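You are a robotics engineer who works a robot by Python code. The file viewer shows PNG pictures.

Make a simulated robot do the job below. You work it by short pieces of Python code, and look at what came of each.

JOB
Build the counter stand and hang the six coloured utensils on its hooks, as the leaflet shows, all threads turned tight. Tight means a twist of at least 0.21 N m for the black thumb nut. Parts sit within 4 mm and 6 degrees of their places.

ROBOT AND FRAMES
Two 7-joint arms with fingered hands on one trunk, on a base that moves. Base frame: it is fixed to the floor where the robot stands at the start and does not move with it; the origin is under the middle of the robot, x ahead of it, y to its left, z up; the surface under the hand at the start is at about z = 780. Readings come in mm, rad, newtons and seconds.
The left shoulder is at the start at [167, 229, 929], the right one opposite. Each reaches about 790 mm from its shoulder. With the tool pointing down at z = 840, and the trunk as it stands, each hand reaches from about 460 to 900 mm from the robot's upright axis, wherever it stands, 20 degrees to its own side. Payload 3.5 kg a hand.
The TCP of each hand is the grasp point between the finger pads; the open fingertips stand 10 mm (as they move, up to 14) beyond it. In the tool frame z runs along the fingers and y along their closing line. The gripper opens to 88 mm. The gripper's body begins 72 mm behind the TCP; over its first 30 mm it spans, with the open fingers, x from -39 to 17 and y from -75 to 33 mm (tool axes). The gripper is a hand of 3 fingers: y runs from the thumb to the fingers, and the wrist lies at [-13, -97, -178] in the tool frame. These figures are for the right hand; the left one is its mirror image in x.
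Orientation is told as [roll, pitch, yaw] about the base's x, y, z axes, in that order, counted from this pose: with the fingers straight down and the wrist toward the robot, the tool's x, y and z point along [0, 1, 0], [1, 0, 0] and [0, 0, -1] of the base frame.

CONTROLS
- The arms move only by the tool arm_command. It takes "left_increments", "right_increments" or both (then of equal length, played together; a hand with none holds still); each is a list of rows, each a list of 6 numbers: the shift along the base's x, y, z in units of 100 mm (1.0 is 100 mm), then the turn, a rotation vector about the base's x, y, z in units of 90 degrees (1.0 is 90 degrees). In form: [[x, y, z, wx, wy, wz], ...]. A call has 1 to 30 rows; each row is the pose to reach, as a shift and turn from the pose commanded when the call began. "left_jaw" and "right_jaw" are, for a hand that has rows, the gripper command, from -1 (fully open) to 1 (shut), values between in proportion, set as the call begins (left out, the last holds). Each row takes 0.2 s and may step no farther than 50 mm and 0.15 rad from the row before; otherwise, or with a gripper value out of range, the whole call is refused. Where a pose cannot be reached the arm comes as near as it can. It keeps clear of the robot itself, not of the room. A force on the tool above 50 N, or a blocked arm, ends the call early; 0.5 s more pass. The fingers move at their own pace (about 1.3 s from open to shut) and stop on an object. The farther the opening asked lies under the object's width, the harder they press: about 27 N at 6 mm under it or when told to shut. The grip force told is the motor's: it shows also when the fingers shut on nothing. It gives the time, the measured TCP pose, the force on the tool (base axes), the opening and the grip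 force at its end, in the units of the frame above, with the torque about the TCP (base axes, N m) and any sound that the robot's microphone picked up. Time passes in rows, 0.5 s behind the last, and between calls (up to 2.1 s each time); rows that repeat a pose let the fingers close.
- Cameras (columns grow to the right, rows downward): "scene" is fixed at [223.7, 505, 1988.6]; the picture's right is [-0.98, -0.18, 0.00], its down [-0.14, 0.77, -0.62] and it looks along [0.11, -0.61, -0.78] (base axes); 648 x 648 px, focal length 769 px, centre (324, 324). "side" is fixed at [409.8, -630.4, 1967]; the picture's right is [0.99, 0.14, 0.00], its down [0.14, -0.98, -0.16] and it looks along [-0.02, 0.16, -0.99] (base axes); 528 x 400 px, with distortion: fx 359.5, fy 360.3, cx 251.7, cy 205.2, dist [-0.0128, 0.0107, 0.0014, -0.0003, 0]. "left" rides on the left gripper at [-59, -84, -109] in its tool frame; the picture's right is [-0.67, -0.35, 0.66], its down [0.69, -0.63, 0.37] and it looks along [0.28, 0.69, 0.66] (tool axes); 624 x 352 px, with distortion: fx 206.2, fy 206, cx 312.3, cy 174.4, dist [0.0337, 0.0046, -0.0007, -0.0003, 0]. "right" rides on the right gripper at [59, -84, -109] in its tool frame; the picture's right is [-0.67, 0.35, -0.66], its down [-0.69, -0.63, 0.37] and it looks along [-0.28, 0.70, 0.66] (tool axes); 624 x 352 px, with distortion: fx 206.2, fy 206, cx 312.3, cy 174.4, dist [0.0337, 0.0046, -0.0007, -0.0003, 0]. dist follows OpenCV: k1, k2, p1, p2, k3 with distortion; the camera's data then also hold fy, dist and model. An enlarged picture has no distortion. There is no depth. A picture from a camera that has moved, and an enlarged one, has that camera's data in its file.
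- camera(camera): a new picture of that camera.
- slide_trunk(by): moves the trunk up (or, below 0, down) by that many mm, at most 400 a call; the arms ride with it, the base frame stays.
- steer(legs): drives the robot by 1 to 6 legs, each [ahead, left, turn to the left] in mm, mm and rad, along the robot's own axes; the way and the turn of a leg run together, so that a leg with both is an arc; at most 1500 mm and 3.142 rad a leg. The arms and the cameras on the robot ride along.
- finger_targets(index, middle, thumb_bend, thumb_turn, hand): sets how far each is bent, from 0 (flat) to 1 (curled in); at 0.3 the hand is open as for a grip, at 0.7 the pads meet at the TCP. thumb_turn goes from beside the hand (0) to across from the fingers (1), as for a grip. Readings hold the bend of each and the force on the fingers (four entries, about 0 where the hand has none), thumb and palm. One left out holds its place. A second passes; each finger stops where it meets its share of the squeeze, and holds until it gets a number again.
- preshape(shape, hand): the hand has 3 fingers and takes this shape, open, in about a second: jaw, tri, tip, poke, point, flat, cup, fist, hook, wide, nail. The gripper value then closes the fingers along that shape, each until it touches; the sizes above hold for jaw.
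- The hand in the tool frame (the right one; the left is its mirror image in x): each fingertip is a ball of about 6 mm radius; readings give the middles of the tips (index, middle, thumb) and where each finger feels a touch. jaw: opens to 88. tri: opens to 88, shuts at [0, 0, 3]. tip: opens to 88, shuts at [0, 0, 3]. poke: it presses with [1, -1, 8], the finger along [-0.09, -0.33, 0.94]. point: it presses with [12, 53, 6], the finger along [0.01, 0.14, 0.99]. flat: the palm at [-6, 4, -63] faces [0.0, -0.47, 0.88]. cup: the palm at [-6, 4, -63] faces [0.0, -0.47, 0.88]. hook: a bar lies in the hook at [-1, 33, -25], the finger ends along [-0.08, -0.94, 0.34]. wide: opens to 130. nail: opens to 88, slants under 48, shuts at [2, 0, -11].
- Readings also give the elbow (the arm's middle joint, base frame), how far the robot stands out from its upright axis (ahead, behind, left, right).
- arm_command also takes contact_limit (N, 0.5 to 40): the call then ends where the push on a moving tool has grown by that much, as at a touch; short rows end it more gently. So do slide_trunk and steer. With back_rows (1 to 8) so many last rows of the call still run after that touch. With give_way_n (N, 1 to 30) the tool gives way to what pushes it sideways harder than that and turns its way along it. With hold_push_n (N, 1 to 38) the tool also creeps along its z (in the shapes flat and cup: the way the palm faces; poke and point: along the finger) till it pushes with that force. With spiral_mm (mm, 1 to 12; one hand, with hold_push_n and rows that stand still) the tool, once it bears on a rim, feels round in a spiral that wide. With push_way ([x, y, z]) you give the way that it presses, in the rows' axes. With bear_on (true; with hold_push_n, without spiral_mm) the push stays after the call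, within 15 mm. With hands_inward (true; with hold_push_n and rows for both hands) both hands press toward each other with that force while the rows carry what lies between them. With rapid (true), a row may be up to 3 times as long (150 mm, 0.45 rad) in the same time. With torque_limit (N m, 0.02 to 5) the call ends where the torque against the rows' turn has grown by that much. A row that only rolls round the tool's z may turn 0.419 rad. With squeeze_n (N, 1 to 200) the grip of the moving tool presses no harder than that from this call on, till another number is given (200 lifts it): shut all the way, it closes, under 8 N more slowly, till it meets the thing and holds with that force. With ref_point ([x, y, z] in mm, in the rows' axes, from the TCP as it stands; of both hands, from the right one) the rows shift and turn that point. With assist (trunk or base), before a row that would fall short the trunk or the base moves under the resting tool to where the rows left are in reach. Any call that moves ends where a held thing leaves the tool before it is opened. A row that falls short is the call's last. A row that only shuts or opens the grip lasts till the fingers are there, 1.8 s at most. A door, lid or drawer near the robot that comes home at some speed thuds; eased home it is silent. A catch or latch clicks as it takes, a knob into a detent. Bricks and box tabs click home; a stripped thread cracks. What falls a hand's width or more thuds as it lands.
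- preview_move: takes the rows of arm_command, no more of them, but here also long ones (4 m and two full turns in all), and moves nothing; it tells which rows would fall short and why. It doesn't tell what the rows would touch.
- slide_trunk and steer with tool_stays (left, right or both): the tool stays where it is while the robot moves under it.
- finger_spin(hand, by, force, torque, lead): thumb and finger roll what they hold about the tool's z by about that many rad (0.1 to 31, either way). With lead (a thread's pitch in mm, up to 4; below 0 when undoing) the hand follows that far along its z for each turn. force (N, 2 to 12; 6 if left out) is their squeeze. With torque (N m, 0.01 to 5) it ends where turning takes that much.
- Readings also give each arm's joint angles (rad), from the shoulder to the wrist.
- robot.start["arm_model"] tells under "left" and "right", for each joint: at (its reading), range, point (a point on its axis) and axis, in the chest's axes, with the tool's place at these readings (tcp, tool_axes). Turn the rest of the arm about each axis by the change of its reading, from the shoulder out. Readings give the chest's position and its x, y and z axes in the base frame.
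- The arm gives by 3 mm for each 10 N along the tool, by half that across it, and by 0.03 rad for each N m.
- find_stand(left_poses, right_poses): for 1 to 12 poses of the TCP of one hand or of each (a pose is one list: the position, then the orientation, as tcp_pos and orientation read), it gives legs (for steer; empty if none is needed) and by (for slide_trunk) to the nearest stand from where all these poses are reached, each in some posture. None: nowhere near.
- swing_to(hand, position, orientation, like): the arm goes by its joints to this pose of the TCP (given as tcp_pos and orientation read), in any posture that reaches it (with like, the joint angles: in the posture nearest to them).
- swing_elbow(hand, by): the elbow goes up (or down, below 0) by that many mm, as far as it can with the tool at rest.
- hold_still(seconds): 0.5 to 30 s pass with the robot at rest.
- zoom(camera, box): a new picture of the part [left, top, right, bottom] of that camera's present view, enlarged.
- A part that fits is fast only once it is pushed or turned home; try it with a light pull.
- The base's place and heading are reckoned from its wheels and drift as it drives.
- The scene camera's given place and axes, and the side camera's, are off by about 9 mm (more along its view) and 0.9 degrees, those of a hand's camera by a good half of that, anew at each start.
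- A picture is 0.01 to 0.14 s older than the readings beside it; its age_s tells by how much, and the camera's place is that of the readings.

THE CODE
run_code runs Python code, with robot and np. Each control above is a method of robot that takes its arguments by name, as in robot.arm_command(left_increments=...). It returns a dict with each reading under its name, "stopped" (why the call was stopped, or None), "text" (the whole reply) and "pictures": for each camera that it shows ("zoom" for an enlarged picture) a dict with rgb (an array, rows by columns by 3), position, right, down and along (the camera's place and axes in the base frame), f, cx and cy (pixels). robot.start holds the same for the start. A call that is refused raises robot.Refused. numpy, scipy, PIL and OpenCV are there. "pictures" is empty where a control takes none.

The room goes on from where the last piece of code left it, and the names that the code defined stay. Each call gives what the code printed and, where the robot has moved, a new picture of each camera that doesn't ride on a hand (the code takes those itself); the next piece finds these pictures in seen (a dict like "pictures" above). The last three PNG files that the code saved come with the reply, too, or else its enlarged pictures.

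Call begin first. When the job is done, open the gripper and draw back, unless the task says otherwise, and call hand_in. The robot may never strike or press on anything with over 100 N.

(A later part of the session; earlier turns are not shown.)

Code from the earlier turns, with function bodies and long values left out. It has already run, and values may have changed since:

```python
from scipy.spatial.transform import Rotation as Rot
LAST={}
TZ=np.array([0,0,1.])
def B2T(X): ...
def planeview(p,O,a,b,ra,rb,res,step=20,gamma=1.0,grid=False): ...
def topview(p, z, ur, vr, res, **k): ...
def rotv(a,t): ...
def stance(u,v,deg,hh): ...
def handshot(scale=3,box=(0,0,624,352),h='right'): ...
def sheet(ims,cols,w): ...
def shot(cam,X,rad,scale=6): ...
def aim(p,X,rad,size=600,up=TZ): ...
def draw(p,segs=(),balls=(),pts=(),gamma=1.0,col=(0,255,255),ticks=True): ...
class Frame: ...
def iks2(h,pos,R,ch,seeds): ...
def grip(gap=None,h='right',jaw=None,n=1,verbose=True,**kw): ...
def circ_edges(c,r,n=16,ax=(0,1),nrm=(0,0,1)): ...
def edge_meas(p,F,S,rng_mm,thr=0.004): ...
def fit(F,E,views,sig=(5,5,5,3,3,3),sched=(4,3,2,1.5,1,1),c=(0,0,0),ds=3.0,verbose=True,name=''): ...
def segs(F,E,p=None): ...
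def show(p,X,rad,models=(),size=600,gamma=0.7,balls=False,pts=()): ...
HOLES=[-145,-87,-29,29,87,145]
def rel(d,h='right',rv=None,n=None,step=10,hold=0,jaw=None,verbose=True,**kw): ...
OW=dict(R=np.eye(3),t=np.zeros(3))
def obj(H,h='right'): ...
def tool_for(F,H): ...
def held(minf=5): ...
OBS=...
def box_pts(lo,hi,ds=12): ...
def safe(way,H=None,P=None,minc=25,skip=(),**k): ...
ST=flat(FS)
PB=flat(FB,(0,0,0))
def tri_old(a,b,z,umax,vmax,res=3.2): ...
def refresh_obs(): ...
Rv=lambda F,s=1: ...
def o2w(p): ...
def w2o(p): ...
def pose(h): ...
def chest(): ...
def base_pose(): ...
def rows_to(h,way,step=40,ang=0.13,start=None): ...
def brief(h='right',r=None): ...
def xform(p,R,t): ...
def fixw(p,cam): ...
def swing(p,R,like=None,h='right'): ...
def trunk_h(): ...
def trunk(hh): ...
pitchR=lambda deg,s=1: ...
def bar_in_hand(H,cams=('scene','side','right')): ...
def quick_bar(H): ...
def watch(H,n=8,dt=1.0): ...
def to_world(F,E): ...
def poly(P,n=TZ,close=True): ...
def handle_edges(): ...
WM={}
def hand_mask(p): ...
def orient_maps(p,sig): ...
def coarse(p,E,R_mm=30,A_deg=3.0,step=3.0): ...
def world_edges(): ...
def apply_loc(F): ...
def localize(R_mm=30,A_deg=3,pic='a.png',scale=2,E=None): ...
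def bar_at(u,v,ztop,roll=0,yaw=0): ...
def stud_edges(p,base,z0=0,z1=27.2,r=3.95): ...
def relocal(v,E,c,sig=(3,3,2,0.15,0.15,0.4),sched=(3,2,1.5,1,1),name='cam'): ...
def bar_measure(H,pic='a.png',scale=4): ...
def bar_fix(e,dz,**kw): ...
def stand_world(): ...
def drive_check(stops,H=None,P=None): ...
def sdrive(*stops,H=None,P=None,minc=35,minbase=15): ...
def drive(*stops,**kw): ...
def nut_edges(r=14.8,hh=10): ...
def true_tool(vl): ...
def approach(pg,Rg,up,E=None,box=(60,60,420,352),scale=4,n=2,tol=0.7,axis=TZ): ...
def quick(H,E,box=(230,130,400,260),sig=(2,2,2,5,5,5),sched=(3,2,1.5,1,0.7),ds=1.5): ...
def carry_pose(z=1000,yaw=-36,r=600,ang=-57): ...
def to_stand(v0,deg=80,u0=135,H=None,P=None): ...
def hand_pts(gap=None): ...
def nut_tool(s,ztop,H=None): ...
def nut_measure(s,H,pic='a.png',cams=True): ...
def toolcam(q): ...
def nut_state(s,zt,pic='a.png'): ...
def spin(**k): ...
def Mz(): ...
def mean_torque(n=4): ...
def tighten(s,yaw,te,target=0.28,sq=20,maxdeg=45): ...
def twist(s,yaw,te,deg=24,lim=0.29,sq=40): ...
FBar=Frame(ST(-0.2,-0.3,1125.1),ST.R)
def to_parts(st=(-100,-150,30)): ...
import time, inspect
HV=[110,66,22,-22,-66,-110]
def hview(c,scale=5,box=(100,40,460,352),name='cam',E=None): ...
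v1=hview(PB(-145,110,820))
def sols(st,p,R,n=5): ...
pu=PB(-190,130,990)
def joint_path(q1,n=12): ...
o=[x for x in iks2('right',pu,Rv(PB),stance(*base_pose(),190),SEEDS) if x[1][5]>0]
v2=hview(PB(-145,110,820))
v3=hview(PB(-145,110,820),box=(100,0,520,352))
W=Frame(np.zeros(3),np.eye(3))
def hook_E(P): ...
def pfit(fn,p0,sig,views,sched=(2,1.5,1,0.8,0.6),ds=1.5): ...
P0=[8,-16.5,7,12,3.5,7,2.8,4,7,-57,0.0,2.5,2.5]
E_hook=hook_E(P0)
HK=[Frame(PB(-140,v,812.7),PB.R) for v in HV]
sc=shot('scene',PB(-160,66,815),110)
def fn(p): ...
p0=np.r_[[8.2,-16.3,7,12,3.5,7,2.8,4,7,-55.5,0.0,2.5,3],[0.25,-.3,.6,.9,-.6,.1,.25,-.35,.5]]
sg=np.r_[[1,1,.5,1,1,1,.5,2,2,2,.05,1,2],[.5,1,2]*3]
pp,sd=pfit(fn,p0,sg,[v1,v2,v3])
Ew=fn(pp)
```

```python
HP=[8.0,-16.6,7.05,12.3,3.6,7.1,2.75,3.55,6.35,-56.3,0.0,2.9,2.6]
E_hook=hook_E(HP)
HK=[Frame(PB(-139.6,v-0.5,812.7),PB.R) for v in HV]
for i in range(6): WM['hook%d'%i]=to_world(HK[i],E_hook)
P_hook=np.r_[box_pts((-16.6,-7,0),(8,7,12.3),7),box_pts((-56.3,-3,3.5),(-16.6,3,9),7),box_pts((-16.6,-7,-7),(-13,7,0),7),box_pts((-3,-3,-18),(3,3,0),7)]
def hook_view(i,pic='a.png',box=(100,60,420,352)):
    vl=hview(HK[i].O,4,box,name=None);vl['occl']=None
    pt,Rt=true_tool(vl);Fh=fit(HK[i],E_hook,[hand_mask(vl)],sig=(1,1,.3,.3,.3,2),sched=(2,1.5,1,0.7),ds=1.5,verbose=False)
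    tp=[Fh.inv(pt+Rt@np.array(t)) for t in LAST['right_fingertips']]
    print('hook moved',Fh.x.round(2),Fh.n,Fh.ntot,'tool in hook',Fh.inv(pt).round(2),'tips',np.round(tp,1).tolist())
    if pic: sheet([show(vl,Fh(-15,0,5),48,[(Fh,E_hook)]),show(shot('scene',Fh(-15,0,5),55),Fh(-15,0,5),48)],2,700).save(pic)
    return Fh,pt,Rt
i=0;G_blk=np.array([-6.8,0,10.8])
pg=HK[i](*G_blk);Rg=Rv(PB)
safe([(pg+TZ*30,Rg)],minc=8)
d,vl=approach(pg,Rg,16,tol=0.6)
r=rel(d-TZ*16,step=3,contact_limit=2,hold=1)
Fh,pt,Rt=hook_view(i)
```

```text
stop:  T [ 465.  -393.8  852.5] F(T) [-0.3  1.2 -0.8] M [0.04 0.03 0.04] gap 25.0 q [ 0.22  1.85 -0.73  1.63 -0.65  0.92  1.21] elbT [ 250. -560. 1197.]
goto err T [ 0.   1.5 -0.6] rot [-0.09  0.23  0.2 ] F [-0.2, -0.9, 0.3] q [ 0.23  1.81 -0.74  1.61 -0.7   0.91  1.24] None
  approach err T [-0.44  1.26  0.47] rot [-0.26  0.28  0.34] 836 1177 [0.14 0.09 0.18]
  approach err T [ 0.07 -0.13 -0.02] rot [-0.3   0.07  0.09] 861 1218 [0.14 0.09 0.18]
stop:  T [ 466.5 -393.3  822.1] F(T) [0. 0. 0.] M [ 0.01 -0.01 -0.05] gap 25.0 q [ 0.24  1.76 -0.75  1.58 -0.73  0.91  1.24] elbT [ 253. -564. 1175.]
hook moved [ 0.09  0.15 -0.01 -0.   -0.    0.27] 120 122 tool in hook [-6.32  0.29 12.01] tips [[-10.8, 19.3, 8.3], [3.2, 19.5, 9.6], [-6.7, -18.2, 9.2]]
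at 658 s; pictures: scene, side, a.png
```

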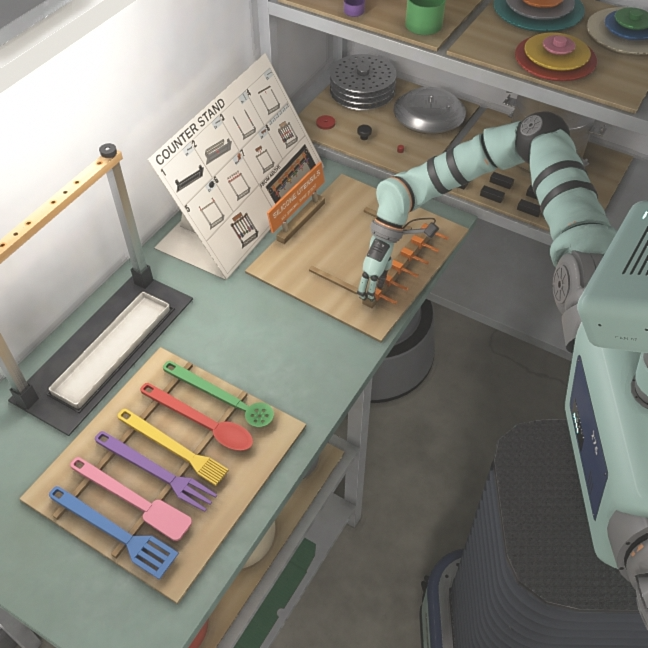

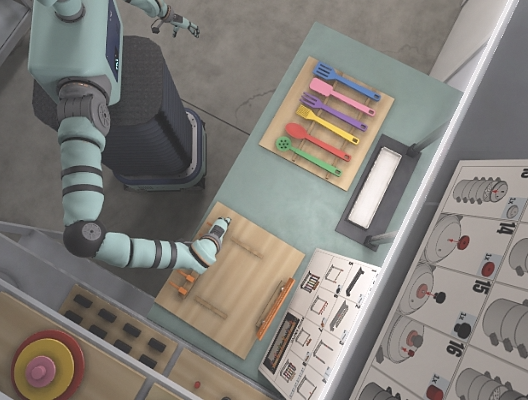

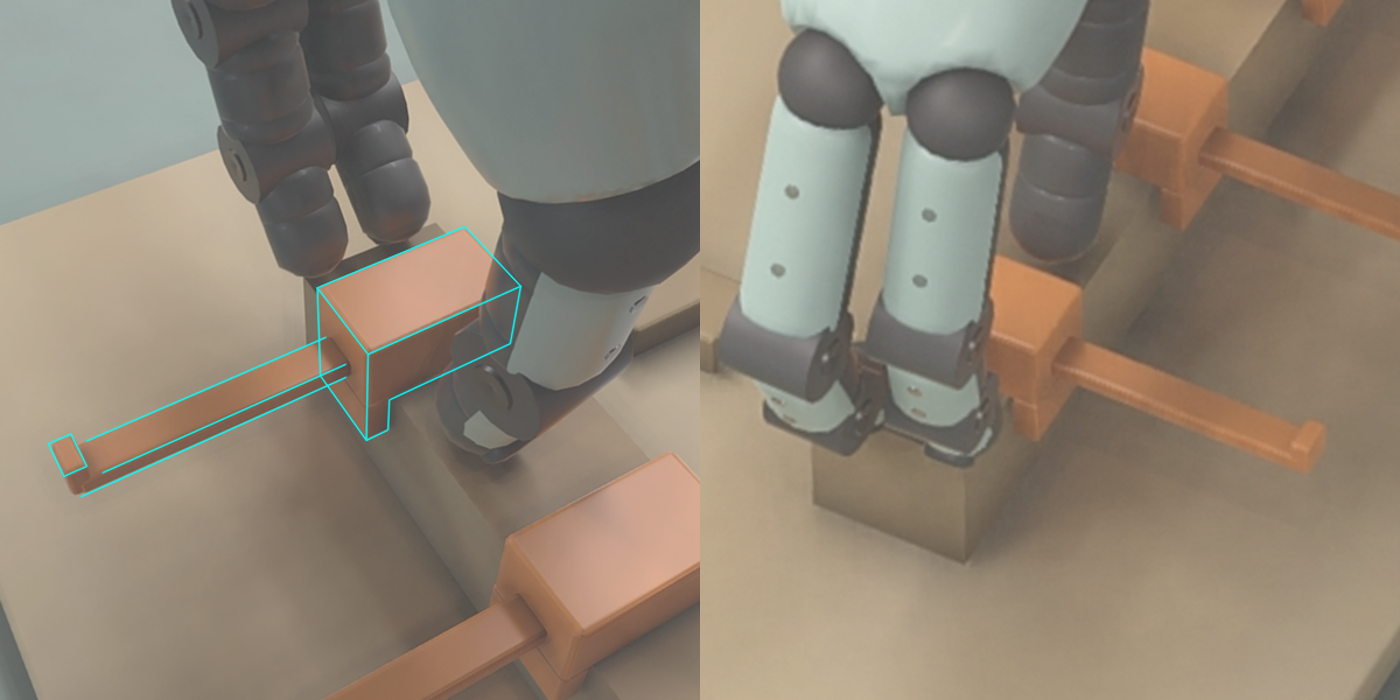

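```python
d=Fh(*G_blk)-pt
rel(d,n=2,hold=1)
grip(jaw=1,n=8,squeeze_n=7)
Fh,pt,Rt=hook_view(i,pic=None)
H=Frame(Rt.T@(Fh.O-pt),Rt.T@Fh.R)
if held(3):
    r=rel(TZ*6,step=1.5,contact_limit=4);held(3)
    if not r['stopped']:
        r=rel(TZ*26,step=4,contact_limit=4,hold=1);held(3)
H,z=quick(H,E_hook,box=(170,130,380,300))
print(H.O.round(2),H.x.round(2),H.n,H.ntot)
Fh=obj(H)
sheet([show(z,H(-15,0,0),48,[(H,E_hook)]),show(shot('scene',Fh(-15,0,0),55),Fh(-15,0,0),48,[(Fh,E_hook)])],2,700).save('a.png')
```

```text
stop:  T [ 465.1 -393.7  822.2] F(T) [-0.4  0.1 -0.4] M [ 0.   -0.01 -0.01] gap 25.0 q [ 0.24  1.76 -0.75  1.59 -0.73  0.9   1.24] elbT [ 252. -565. 1172.]
gap 10.2 grip 7.4 tips [[4.9, 11.4, 4.5], [-9.0, 11.4, 3.9], [0.5, -12.6, 2.5]] ff [4.2, 2.2, 0.1, 0.0, 6.0, 0.0] F [0.4, 0.9, 0.2] None
hook moved [ 0.22  0.21 -0.   -0.01  0.01 -1.1 ] 118 120 tool in hook [-7.14  0.22 10.32] tips [[-12.3, 11.5, 5.8], [1.6, 11.8, 6.4], [-7.4, -12.4, 7.9]]
   ff [4.2, 2.2, 0.1, 0.0, 6.0, 0.0] [[4.9, 11.4, 4.5], [-9.0, 11.4, 3.9], [0.5, -12.6, 2.5]] 10.2 OK
stop:  T [ 463.9 -394.   827.1] F(T) [ 0.7  0.1 -0.1] M [-0.01  0.02  0.04] gap 11.3 q [ 0.23  1.78 -0.74  1.6  -0.71  0.9   1.23] elbT [ 254. -564. 1180.]
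   ff [4.4, 2.7, 0.0, 0.0, 6.8, 0.0] [[5.4, 10.3, 3.5], [-9.6, 10.5, 3.3], [0.5, -12.6, 2.5]] 11.3 OK
stop:  T [ 464.6 -395.2  854.2] F(T) [-0.1  0.3 -0.4] M [0.02 0.02 0.02] gap 11.4 q [ 0.22  1.86 -0.73  1.63 -0.66  0.92  1.23] elbT [ 249. -563. 1199.]
   ff [4.4, 2.5, 0.0, 0.0, 6.9, 0.0] [[5.4, 10.3, 3.5], [-9.6, 10.5, 3.3], [0.5, -12.6, 2.5]] 11.4 OK
[-7.61 -0.61 10.52] [ 0.46 -0.25 -0.21 -0.37 -0.02  1.43] 175 181
at 665 s; pictures: scene, side, a.png
```

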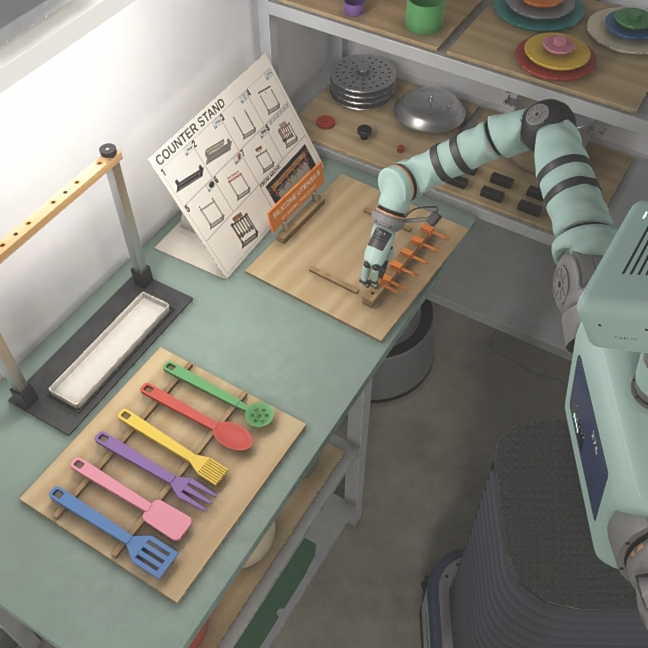

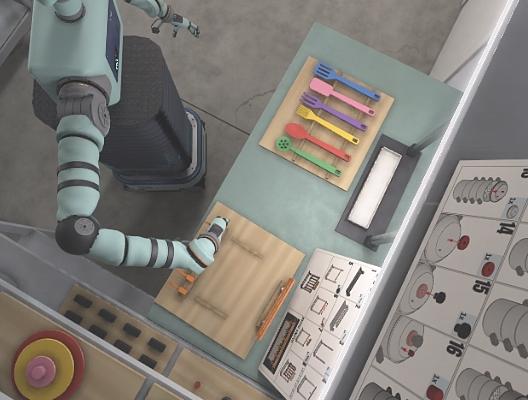

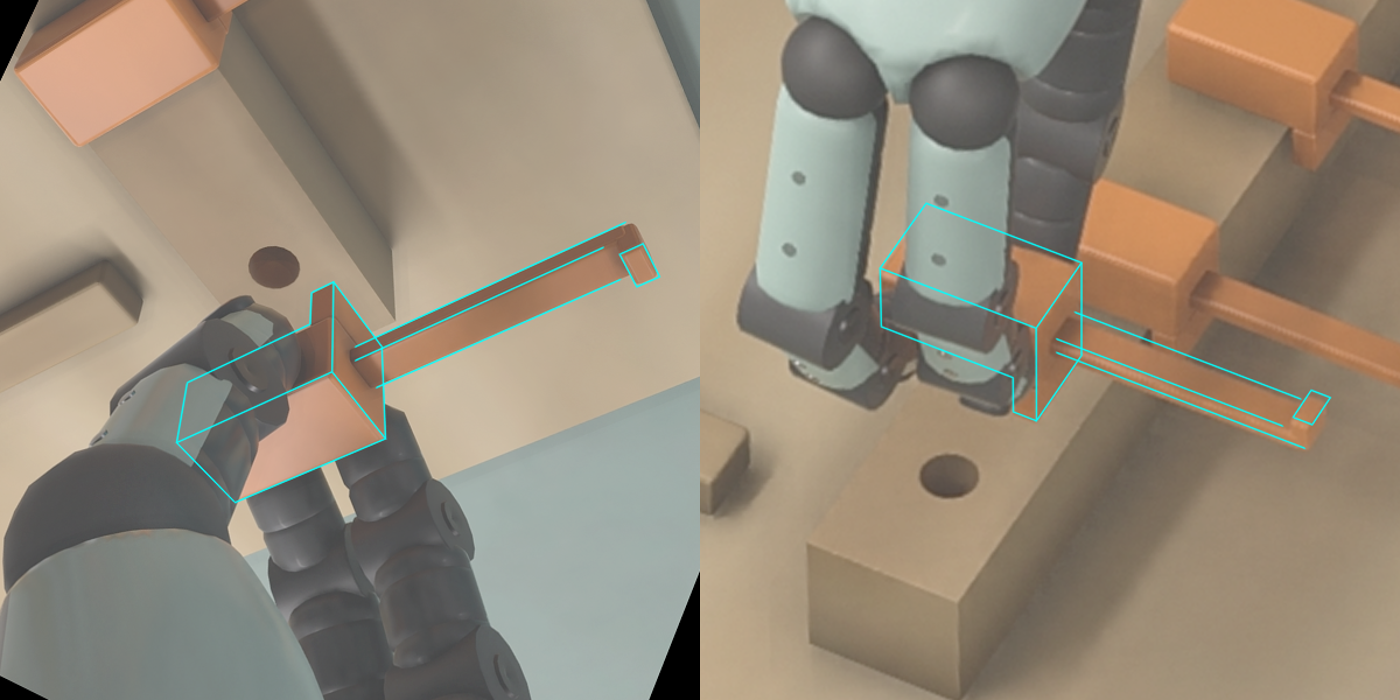

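```python
del WM['hook0']
vl=hview(HK[0].O,5,(100,60,420,352));vl['occl']=None
sc=shot('scene',HK[0].O,55)
Ec=circ_edges((0,0,0),3.75)
for v in(vl,sc):
    Fc=fit(Frame(HK[0].O,PB.R),Ec,[v],sig=(2,2,.01,.01,.01,.01),sched=(2,1.5,1,.7),ds=1,verbose=False);print(HK[0].inv(Fc.O).round(2),PB.inv(Fc.O).round(2),Fc.n,Fc.ntot)
im0=planeview(vl,HK[0].O,-PB.v,PB.u,(-15,15),(15,-15),20,step=5,grid=True)
Rt_=rotv(PB.u,np.radians(38))@Rv(PB)
safe([(PB(-150,130,900),Rv(PB)),(PB(-150,160,940),Rt_)],H=H,P=P_hook,skip=('hooks','rail'),hold=1);held(3)
H,z=quick(H,E_hook,box=(170,130,380,300));print(H.x.round(2))
Fh=obj(H);sc=shot('scene',Fh(-15,0,0),55)
Fs=fit(Fh,E_hook,[sc],sig=(2,2,2,1,1,1),ds=1.5)
sheet([im0,show(sc,Fh(-15,0,0),48,[(Fs,E_hook)]),planeview(sc,Fs.O,Fs.u,Fs.R[:,2],(20,-20),(15,-25),15,step=5,grid=True)],3,600).save('a.png')
```

```text
cam fit x [ 1.57 -1.24 -2.39  0.02 -0.08 -0.13] sd [0.13 0.09 0.2  0.03 0.04 0.02] inliers 836 / 1287 [1287]
[-0.   -0.25 -0.  ] [-139.6   109.25  812.7 ] 7 16
[-0.25 -0.34  0.  ] [-139.85  109.16  812.7 ] 13 16
stop:  T [ 464.9 -342.4  937.8] F(T) [0.8 0.3 0.3] M [ 0.01 -0.03 -0.01] gap 10.9 q [ 0.2   1.87 -0.83  1.57  0.05  1.36  0.49] elbT [ 246. -563. 1202.]
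   ff [4.4, 2.2, 0.0, 0.0, 6.6, 0.1] [[5.4, 10.3, 3.5], [-8.7, 10.0, 2.8], [0.5, -12.6, 2.5]] 10.9 OK
[-0.37 -0.12 -0.41 -1.96  0.4  -0.92]
 fit x [-1.19 -0.55  0.27  0.1   0.27  0.07] sd [0.71 1.8  0.5  0.8  0.34 0.8 ] inliers 151 / 181 [181]
at 667 s; pictures: scene, side, a.png
```

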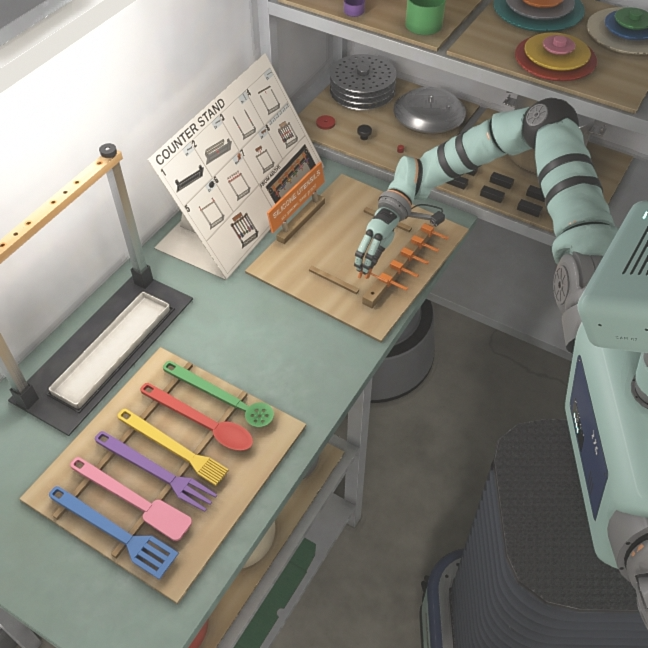

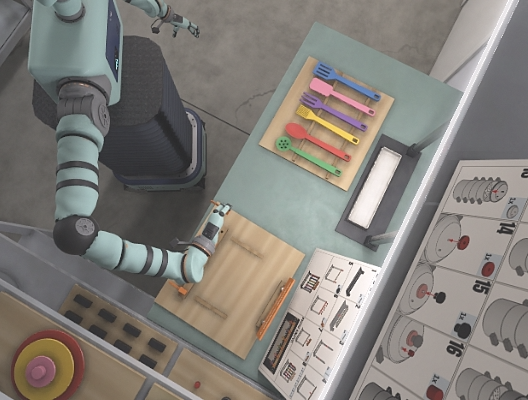

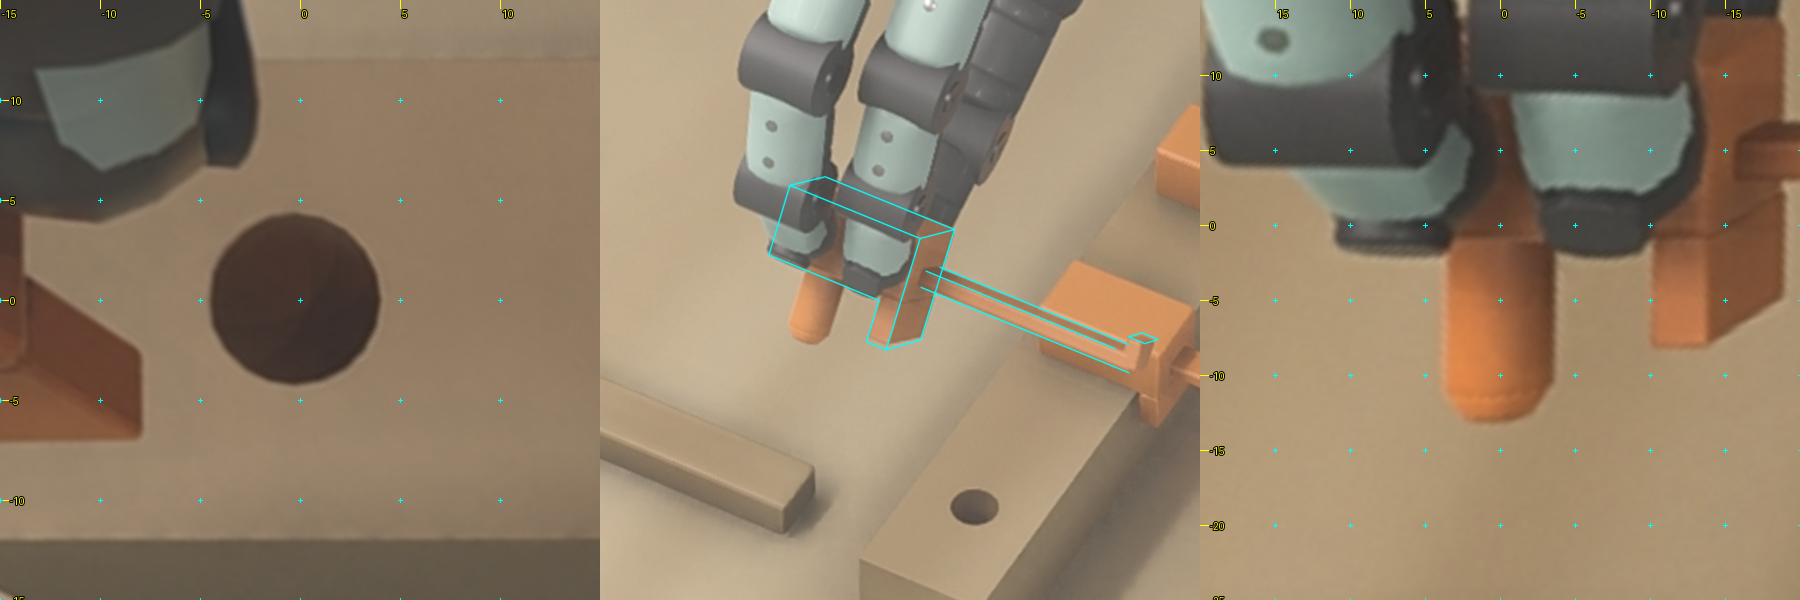

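```python
SEEDF=[np.array([0.1,2.2,-0.9,0.85,-0.3,1.57,1.3]),np.array([0.5,2.1,-1.2,1.0,-0.5,1.5,1.2]),np.array([0.3,1.9,-0.8,1.6,-0.6,0.95,1.2])]
def mf(st,p,R):
    o=[x for x in iks2('right',p,R,stance(*st),SEEDF) if x[1][5]>0];return o[0] if o else None
for deg,u0 in [(70,115),(80,140),(90,155)]:
  for hh in(200,230):
    s=''
    for dv in(-260,-200,-140,-80,-20):
        a=mf((u0,-19+dv,deg,hh),ST(-7,0,1135),Rv(ST));b=mf((u0,-19+dv,deg,hh),ST(-7,0,1162),Rv(ST))
        s+='  %d:%s/%s'%(dv,'%.2f'%a[0] if a else '--','%.2f'%b[0] if b else '--')
    print(deg,hh,s)
for z in(950,1000):
  for r_ in(600,650,700):
    pc,Rc=carry_pose(z,30,r_,-57);a=mf((*base_pose(),200),pc,Rc);print(z,r_,B2T(pc).round(0),a and (round(a[0],2),a[1].round(2),B2T(a[2]).round(0)))
print(LAST['text'][-900:])
```

```text
70 200   -260:--/--  -200:0.40/--  -140:0.56/0.42  -80:0.59/0.47  -20:0.54/0.37
70 230   -260:--/--  -200:0.45/0.24  -140:0.61/0.52  -80:0.66/0.57  -20:0.58/0.53
80 200   -260:0.68/0.58  -200:0.46/0.48  -140:0.33/0.34  -80:0.27/0.27  -20:0.28/0.28
80 230   -260:0.73/0.65  -200:0.51/0.52  -140:0.37/0.37  -80:0.31/0.30  -20:0.29/0.28
90 200   -260:0.32/0.32  -200:0.22/0.22  -140:0.19/0.19  -80:0.21/0.21  -20:0.26/0.21
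90 230   -260:0.36/0.35  -200:0.26/0.24  -140:0.22/0.20  -80:0.22/0.20  -20:0.26/0.25
950 600 [ 435. -422.  950.] (np.float64(0.29), array([ 0.55,  2.27, -1.17,  1.96, -0.19,  0.6 ,  1.42]), array([ 181., -549., 1314.]))
950 650 [ 480. -445.  950.] (np.float64(0.41), array([ 0.52,  2.16, -1.11,  1.73, -0.32,  0.75,  1.46]), array([ 204., -555., 1288.]))
950 700 [ 524. -468.  950.] (np.float64(0.55), array([ 0.53,  2.01, -1.03,  1.47, -0.5 ,  0.93,  1.49]), array([ 227., -560., 1253.]))
1000 600 [ 435. -422. 1000.] (np.float64(0.18), array([ 0.55,  2.39, -1.11,  1.96, -0.22,  0.73,  1.47]), array([ 160., -537., 1339.]))
1000 650 [ 480. -445. 1000.] (np.float64(0.31), array([ 0.53,  2.25, -1.04,  1.72, -0.35,  0.87,  1.5 ]), array([ 188., -547., 1312.]))
1000 700 [ 524. -468. 1000.] (np.float64(0.47), array([ 0.52,  2.1 , -0.95,  1.46, -0.54,  1.04,  1.53]), array([ 215., -556., 1276.]))
Traceback (most recent call last):
  File "code119", line 14, in <module>
    print(LAST['text'][-900:])
          ~~~~^^^^^^^^
KeyError: 'text'
at 667 s; pictures: none, as the robot has not moved
```

```python
def Hm(pic=None):
    global H
    H,z=quick(H,E_hook,box=(170,130,380,300),sig=(1.5,1.5,1.5,3,3,3));print('   in hand',H.O.round(2),'moved',H.x.round(2),H.n,H.ntot);return z
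def hook_to_stand(v):
    pc,Rc=carry_pose(960,25,650,-57)
    safe([(pc,Rc)],H=H,P=P_hook,skip=('hooks','rail'),verbose=False);assert held(3)
    if abs(trunk_h()-220)>12: trunk(220)
    to_stand(-19+v-220,80,138,H=H,P=P_hook);assert held(3)
    Hm();pt,Rt=tool_for(Frame(ST(-0.2,v,1125.1+24),ST.R),H)
    safe([(pt-ST.u*130+TZ*0,Rt),(pt-ST.u*60+TZ*3,Rt)],H=H,P=P_hook);assert held(3)
hook_to_stand(-87)
print(HOLES)
vl=hview(ST(0,-87,1125),4,(60,0,460,352))
draw(vl,segs=segs(W,world_edges(),vl),gamma=0.8).save('a.png')
```

```text
ff [3.9, 2.5, 0.0, 0.1, 6.4, 0.0] [[5.4, 10.3, 3.5], [-8.7, 10.0, 2.8], [0.5, -12.6, 2.5]] 11.1 OK
trunk 220.0 None
drive clearance [('base/table', 90), ('postR', 128), ('top', 133), ('hooks', 136)]
drive None [  72.7 -322.9   81.7] [399.0, 257.0, 462.0, 651.0]
localize: peak 2.3, inliers 1195/1390, dz -0.2, sd [0.06 0.06 0.02] hand moved by [-4.1 -8.1  0. ] turn -0.15 base [  68.  -329.5   79.9]
drive clearance [('base/table', 19), ('postR', 58), ('top', 65), ('lamp', 97)]
drive None [ 140.4 -328.4   79.7] [400.0, 247.0, 461.0, 653.0]
   ff [3.3, 2.8, 0.0, 0.0, 6.1, 0.0] [[5.0, 10.6, 2.6], [-8.7, 10.0, 2.8], [0.5, -12.6, 2.5]] 10.9 OK
   in hand [-7.11 -0.47 10.75] moved [-0.13  0.26  0.2   0.85 -0.19 -0.98] 174 181
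stop:  T [ 838.  -105.6 1161.6] F(T) [-0.6  0.2 -0.7] M [ 0.01 -0.02  0.01] gap 10.9 q [ 0.38  2.34 -0.91  1.23 -0.42  1.3   1.59] elbT [ 613. -363. 1359.]
   ff [3.3, 2.7, 0.1, 0.0, 5.9, 0.0] [[5.0, 10.6, 2.6], [-8.7, 10.0, 2.8], [0.2, -11.2, 2.0]] 10.9 OK
[-145, -87, -29, 29, 87, 145]
cam fit x [ 3.83 -1.08  0.26  0.04 -0.02  0.11] sd [0.15 0.1  0.17 0.02 0.02 0.01] inliers 2491 / 2857 [2857]
at 679 s; pictures: scene, side, a.png
```

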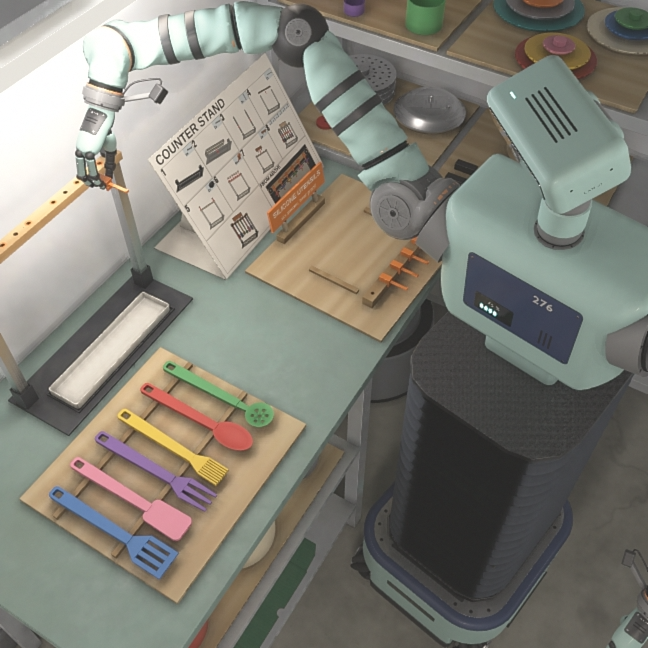

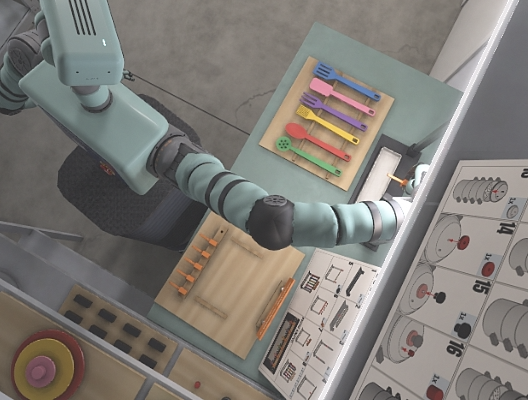

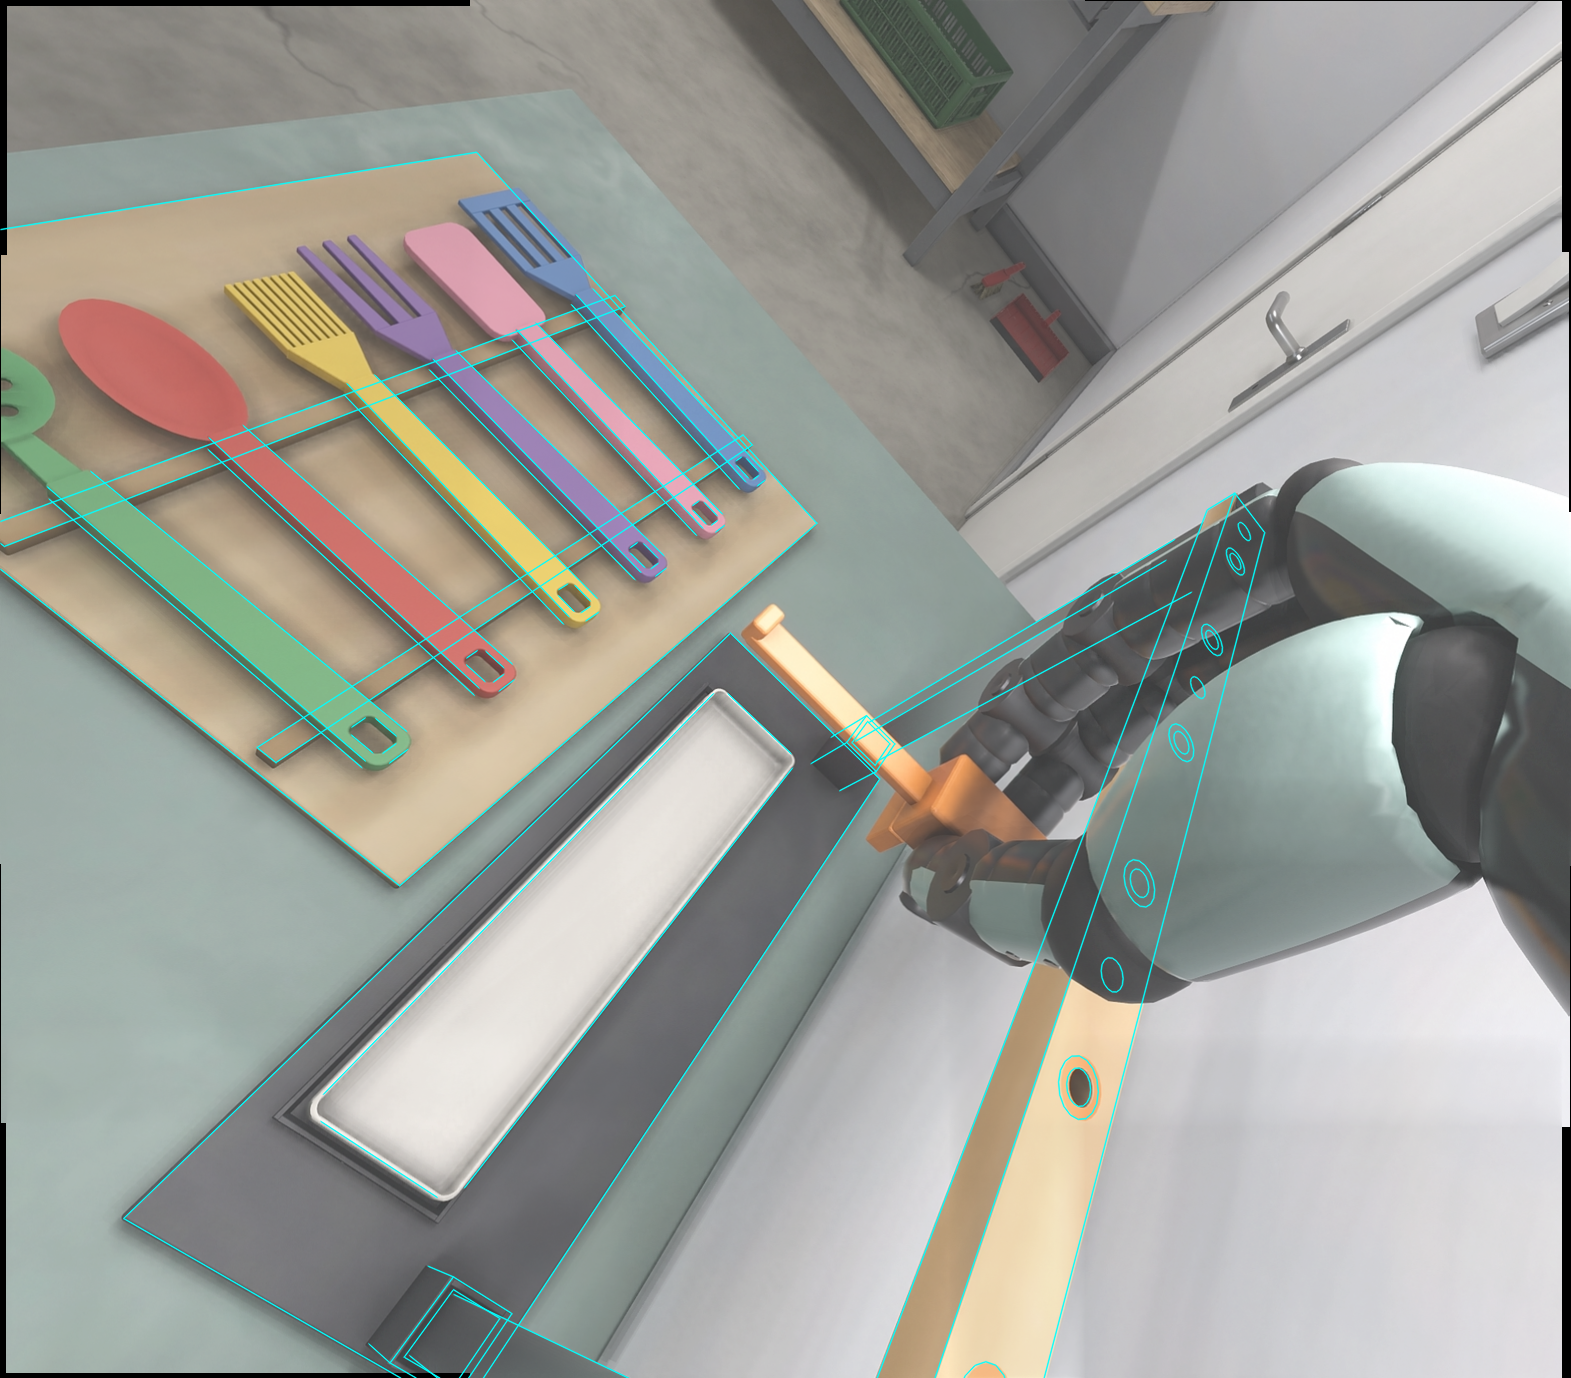

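```python
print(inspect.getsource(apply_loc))
def shift_loc(vl):
    "take over the horizontal shift that the hand picture found"
    pt,Rt=true_tool(vl);d=pt-pose('right')[0];d[2]=0;OW['t']=OW['t']+d;print('   base shifted',B2T(d).round(1))
def held_mask(vh,Fn,pts,rad):
    m=vh['occl'];Q=Fn.O+pts@Fn.R.T
    def occl(pp,X):
        a=X-pp['position'];a=a/np.linalg.norm(a,axis=1)[:,None];b=Q-pp['position']
        return m(pp,X)|((((b**2).sum(1)[None]-(a@b.T)**2).min(1))<rad**2)
    vh['occl']=occl
PEG=12.8
def hook_measure(v,pic='a.png'):
    global H
    vh=hand_mask(fixw(handshot(5,(110,60,400,352)),'right'))
    H=fit(H,E_hook,[toolcam(vh)],sig=(1.5,1.5,1.5,3,3,3),sched=(3,2,1.5,1,0.7),ds=1.5,verbose=False)
    held_mask(vh,obj(H),P_hook[::2],5)
    vl=relocal(vh,world_edges(),ST(0,v,1125),sig=(3,3,3,.2,.2,.4),sched=(4,3,2,1.5,1,1),name=None)
    pt,Rt=true_tool(vl);Fn=Frame(pt+Rt@H.O,Rt@H.R);Fg=Frame(FBar(0,v,0),FBar.R)
    e=Fg.inv(Fn(0,0,-PEG));rv=Rot.from_matrix(Fg.R.T@Fn.R).as_rotvec(degrees=True)
    print('t',LAST['time_s'],'peg tip over hole',e.round(2),'rot',rv.round(1),'in hand',H.O.round(2),H.n,'/',H.ntot,'cam',vl['loc'].x[:3].round(1),vl['loc'].n,'/',vl['loc'].ntot)
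    if pic:
        X=FBar(-12,v,8);ims=[show(vl,X,48,[(Fn,E_hook),(W,stand_world())],gamma=0.8),show(vl,X,48,gamma=0.8)]
        if v<60: ims.append(show(shot('scene',X,55),X,48,[(Fn,E_hook)],gamma=0.8))
        sheet(ims,len(ims),600).save(pic)
    return e,rv,Fn,pt,vl
def hook_centre(v,up=2.5,tol=0.45,n=4,pic='a.png'):
    for it in range(n+1):
        e,rv,Fn,pt,vl=hook_measure(v,pic=None)
        if (np.hypot(e[0],e[1])<tol and np.abs(rv).max()<1.2 and e[2]<up+1.5) or it==n: break
        rel(FBar.R@np.array([-e[0],-e[1],up-e[2]]),rv=-(FBar.R@rv) if np.abs(rv).max()>0.7 else None,ref_point=Fn(0,0,-PEG)-pt,n=1 if e[2]<8 else 2,hold=1,verbose=False)
    if pic:
        X=FBar(-12,v,8);ims=[show(vl,X,48,[(Fn,E_hook),(W,stand_world())],gamma=0.8),show(vl,X,48,gamma=0.8)]
        if v<60: ims.append(show(shot('scene',X,55),X,48,[(Fn,E_hook)],gamma=0.8))
        sheet(ims,len(ims),600).save(pic)
    return e,rv,Fn,pt,vl
shift_loc(vl)
v=-87
pt,Rt=tool_for(Frame(FBar(0,v,PEG+9),FBar.R),H)
safe([(pt,Rt)],H=H,P=P_hook,minc=2,step=20,hold=1)
e,rv,Fn,pt,vl=hook_centre(v)
```

```text
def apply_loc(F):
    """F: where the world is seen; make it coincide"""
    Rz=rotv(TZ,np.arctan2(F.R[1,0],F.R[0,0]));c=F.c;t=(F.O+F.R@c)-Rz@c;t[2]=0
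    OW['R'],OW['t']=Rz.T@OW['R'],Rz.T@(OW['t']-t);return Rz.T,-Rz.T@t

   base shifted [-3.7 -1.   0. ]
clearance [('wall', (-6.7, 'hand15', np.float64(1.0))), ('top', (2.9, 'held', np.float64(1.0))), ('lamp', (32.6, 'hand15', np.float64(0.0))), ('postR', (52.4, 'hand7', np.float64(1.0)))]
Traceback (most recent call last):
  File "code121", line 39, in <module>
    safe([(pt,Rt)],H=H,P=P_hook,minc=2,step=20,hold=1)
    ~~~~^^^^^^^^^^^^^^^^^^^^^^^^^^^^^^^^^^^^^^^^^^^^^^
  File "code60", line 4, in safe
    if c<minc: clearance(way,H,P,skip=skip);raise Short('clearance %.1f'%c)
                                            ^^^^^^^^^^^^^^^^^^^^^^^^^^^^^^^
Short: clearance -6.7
at 679 s; pictures: none, as the robot has not moved
```

```python
p,R=pose('right');wr=p+R@np.array([-13,-97,-178.]);print(B2T(wr).round(1),B2T(R[:,2]).round(3),'goal wrist',B2T(pt+Rt@np.array([-13,-97,-178.])).round(1))
sc=shot('scene',wr,130);sd=shot('side',wr,130)
q=aim(sc,wr,130,700);im1=draw(q,balls=[(wr,62),(wr,45)],gamma=1.0)
q=aim(sd,wr,130,700);im2=draw(q,balls=[(wr,62),(wr,45)],gamma=1.0)
im3=topview(vl,781,(900,1040),(-250,250),2.5,step=20,grid=True,gamma=0.7)
sheet([im1,im2],2,700).save('a.png');im3.save('b.png')
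```

```text
[ 851.2 -207.  1337.4] [ 0.    0.02 -1.  ] goal wrist [ 916.7 -206.9 1331.7]
at 679 s; pictures: a.png, b.png
```

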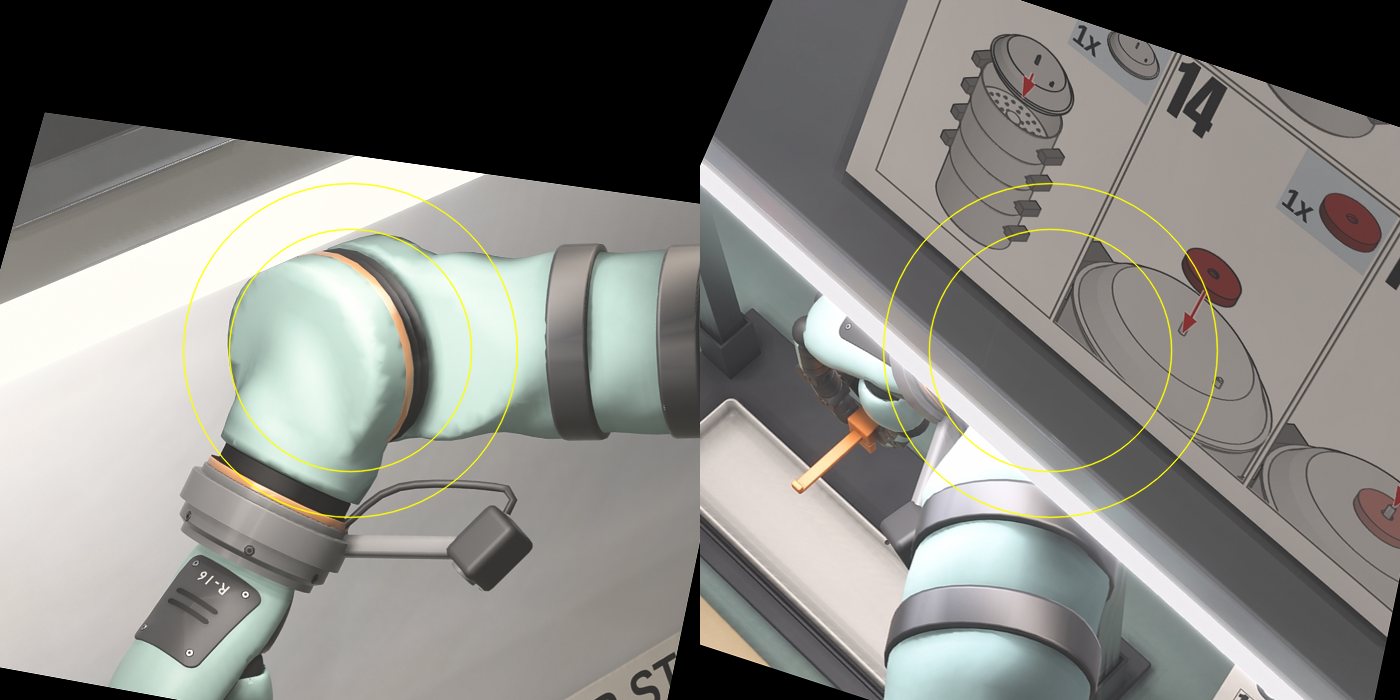

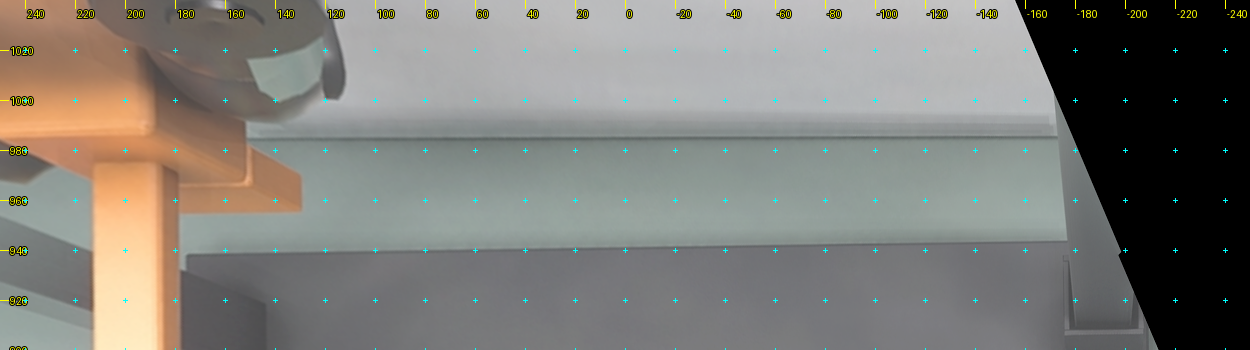

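```python
OBS['wall']=(OBS['wall'][0],(984,-900,700),(1100,600,1700))
pt,Rt=tool_for(Frame(FBar(0,v,PEG+9),FBar.R),H)
safe([(pt,Rt)],H=H,P=P_hook,minc=2,step=20,hold=1)
e,rv,Fn,pt,vl=hook_centre(v)
```

```text
stop:  T [ 898.5 -106.8 1157.9] F(T) [ 0.1 -0.2 -0.6] M [-0.02  0.02  0.01] gap 10.9 q [ 0.37  1.87 -0.19  0.68 -1.4   1.79  1.58] elbT [ 668. -330. 1256.]
t 680.1 peg tip over hole [-0.45  0.91  9.39] rot [-0.2  0.2 -0.4] in hand [-7.05 -0.09 10.63] 176 / 181 cam [-0.4 -0.7  1.3] 2133 / 2617
t 681.0 peg tip over hole [0.23 0.03 2.64] rot [-0.2  0.1 -0.4] in hand [-7.13  0.01 10.78] 175 / 181 cam [-1.  -0.6  0. ] 2116 / 2595
at 681 s; pictures: scene, side, a.png
```

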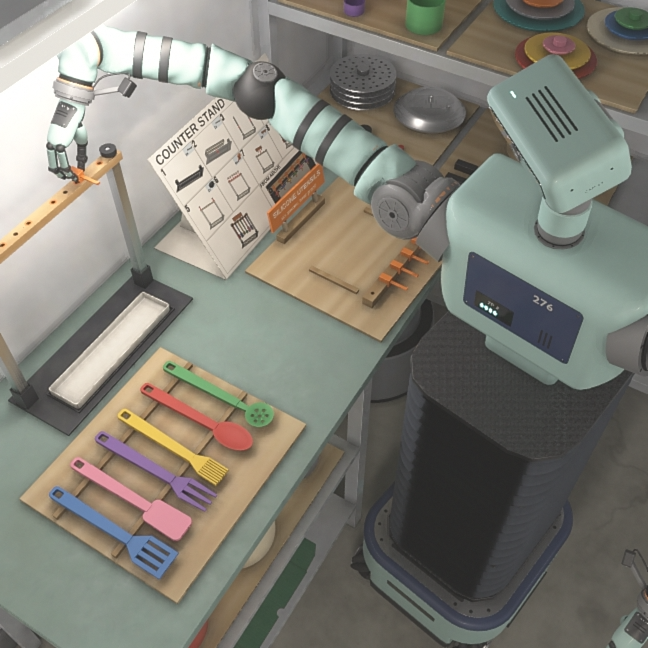

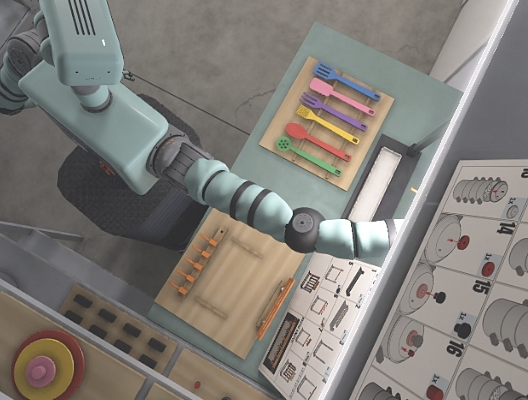

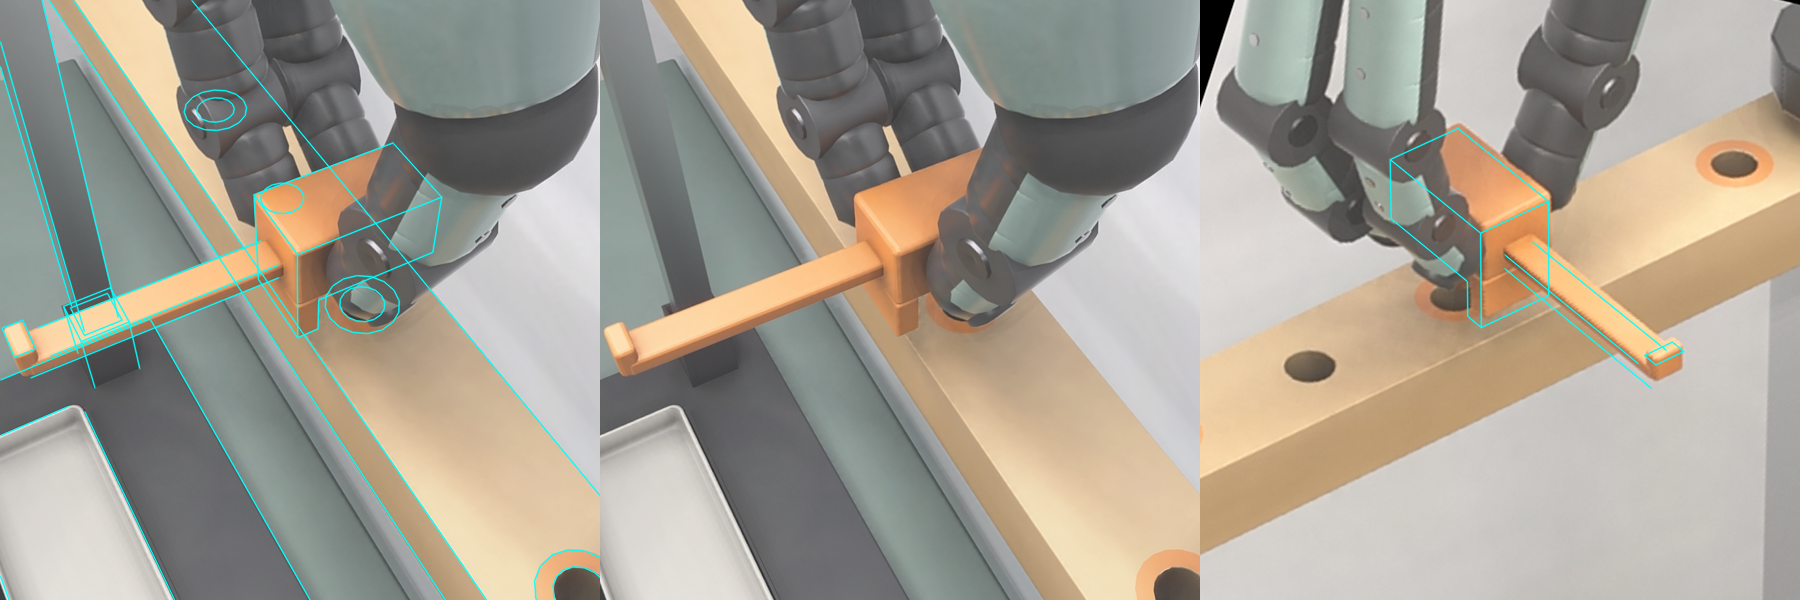

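```python
r=rel(-TZ*(e[2]+PEG+1.5)-FBar.R@np.array([e[0],e[1],0])*0.5,step=1.0,contact_limit=2.5)
print(r['stopped']);held(3)
e,rv,Fn,pt,vl=hook_measure(v)
```

```text
stop: stopped in row 17 (right hand): the force on the tool changed by as mu T [ 900.  -107.7 1135. ] F(T) [-1.3  0.6  1.2] M [-0.   -0.02 -0.01] gap 9.5 q [-0.08  1.88  0.1   0.71 -1.22  1.67  1.59] elbT [ 665. -341. 1258.]
stopped in row 17 (right hand): the force on the tool changed by as much as was asked; the commanded pose now lies on the row's line, as far along as the tool got
   ff [4.5, 2.5, 0.1, 0.0, 6.3, 0.0] [[5.3, 9.7, 4.1], [-8.7, 10.0, 2.8], [0.0, -11.9, 2.8]] 9.5 CHECK
t 685.4 peg tip over hole [  0.99   0.11 -13.39] rot [ 0.4 -1.3  1.2] in hand [-7.57 -0.06 10.89] 176 / 181 cam [ 0.5 -1.2  0.9] 1934 / 2523
at 685 s; pictures: scene, side, a.png
```

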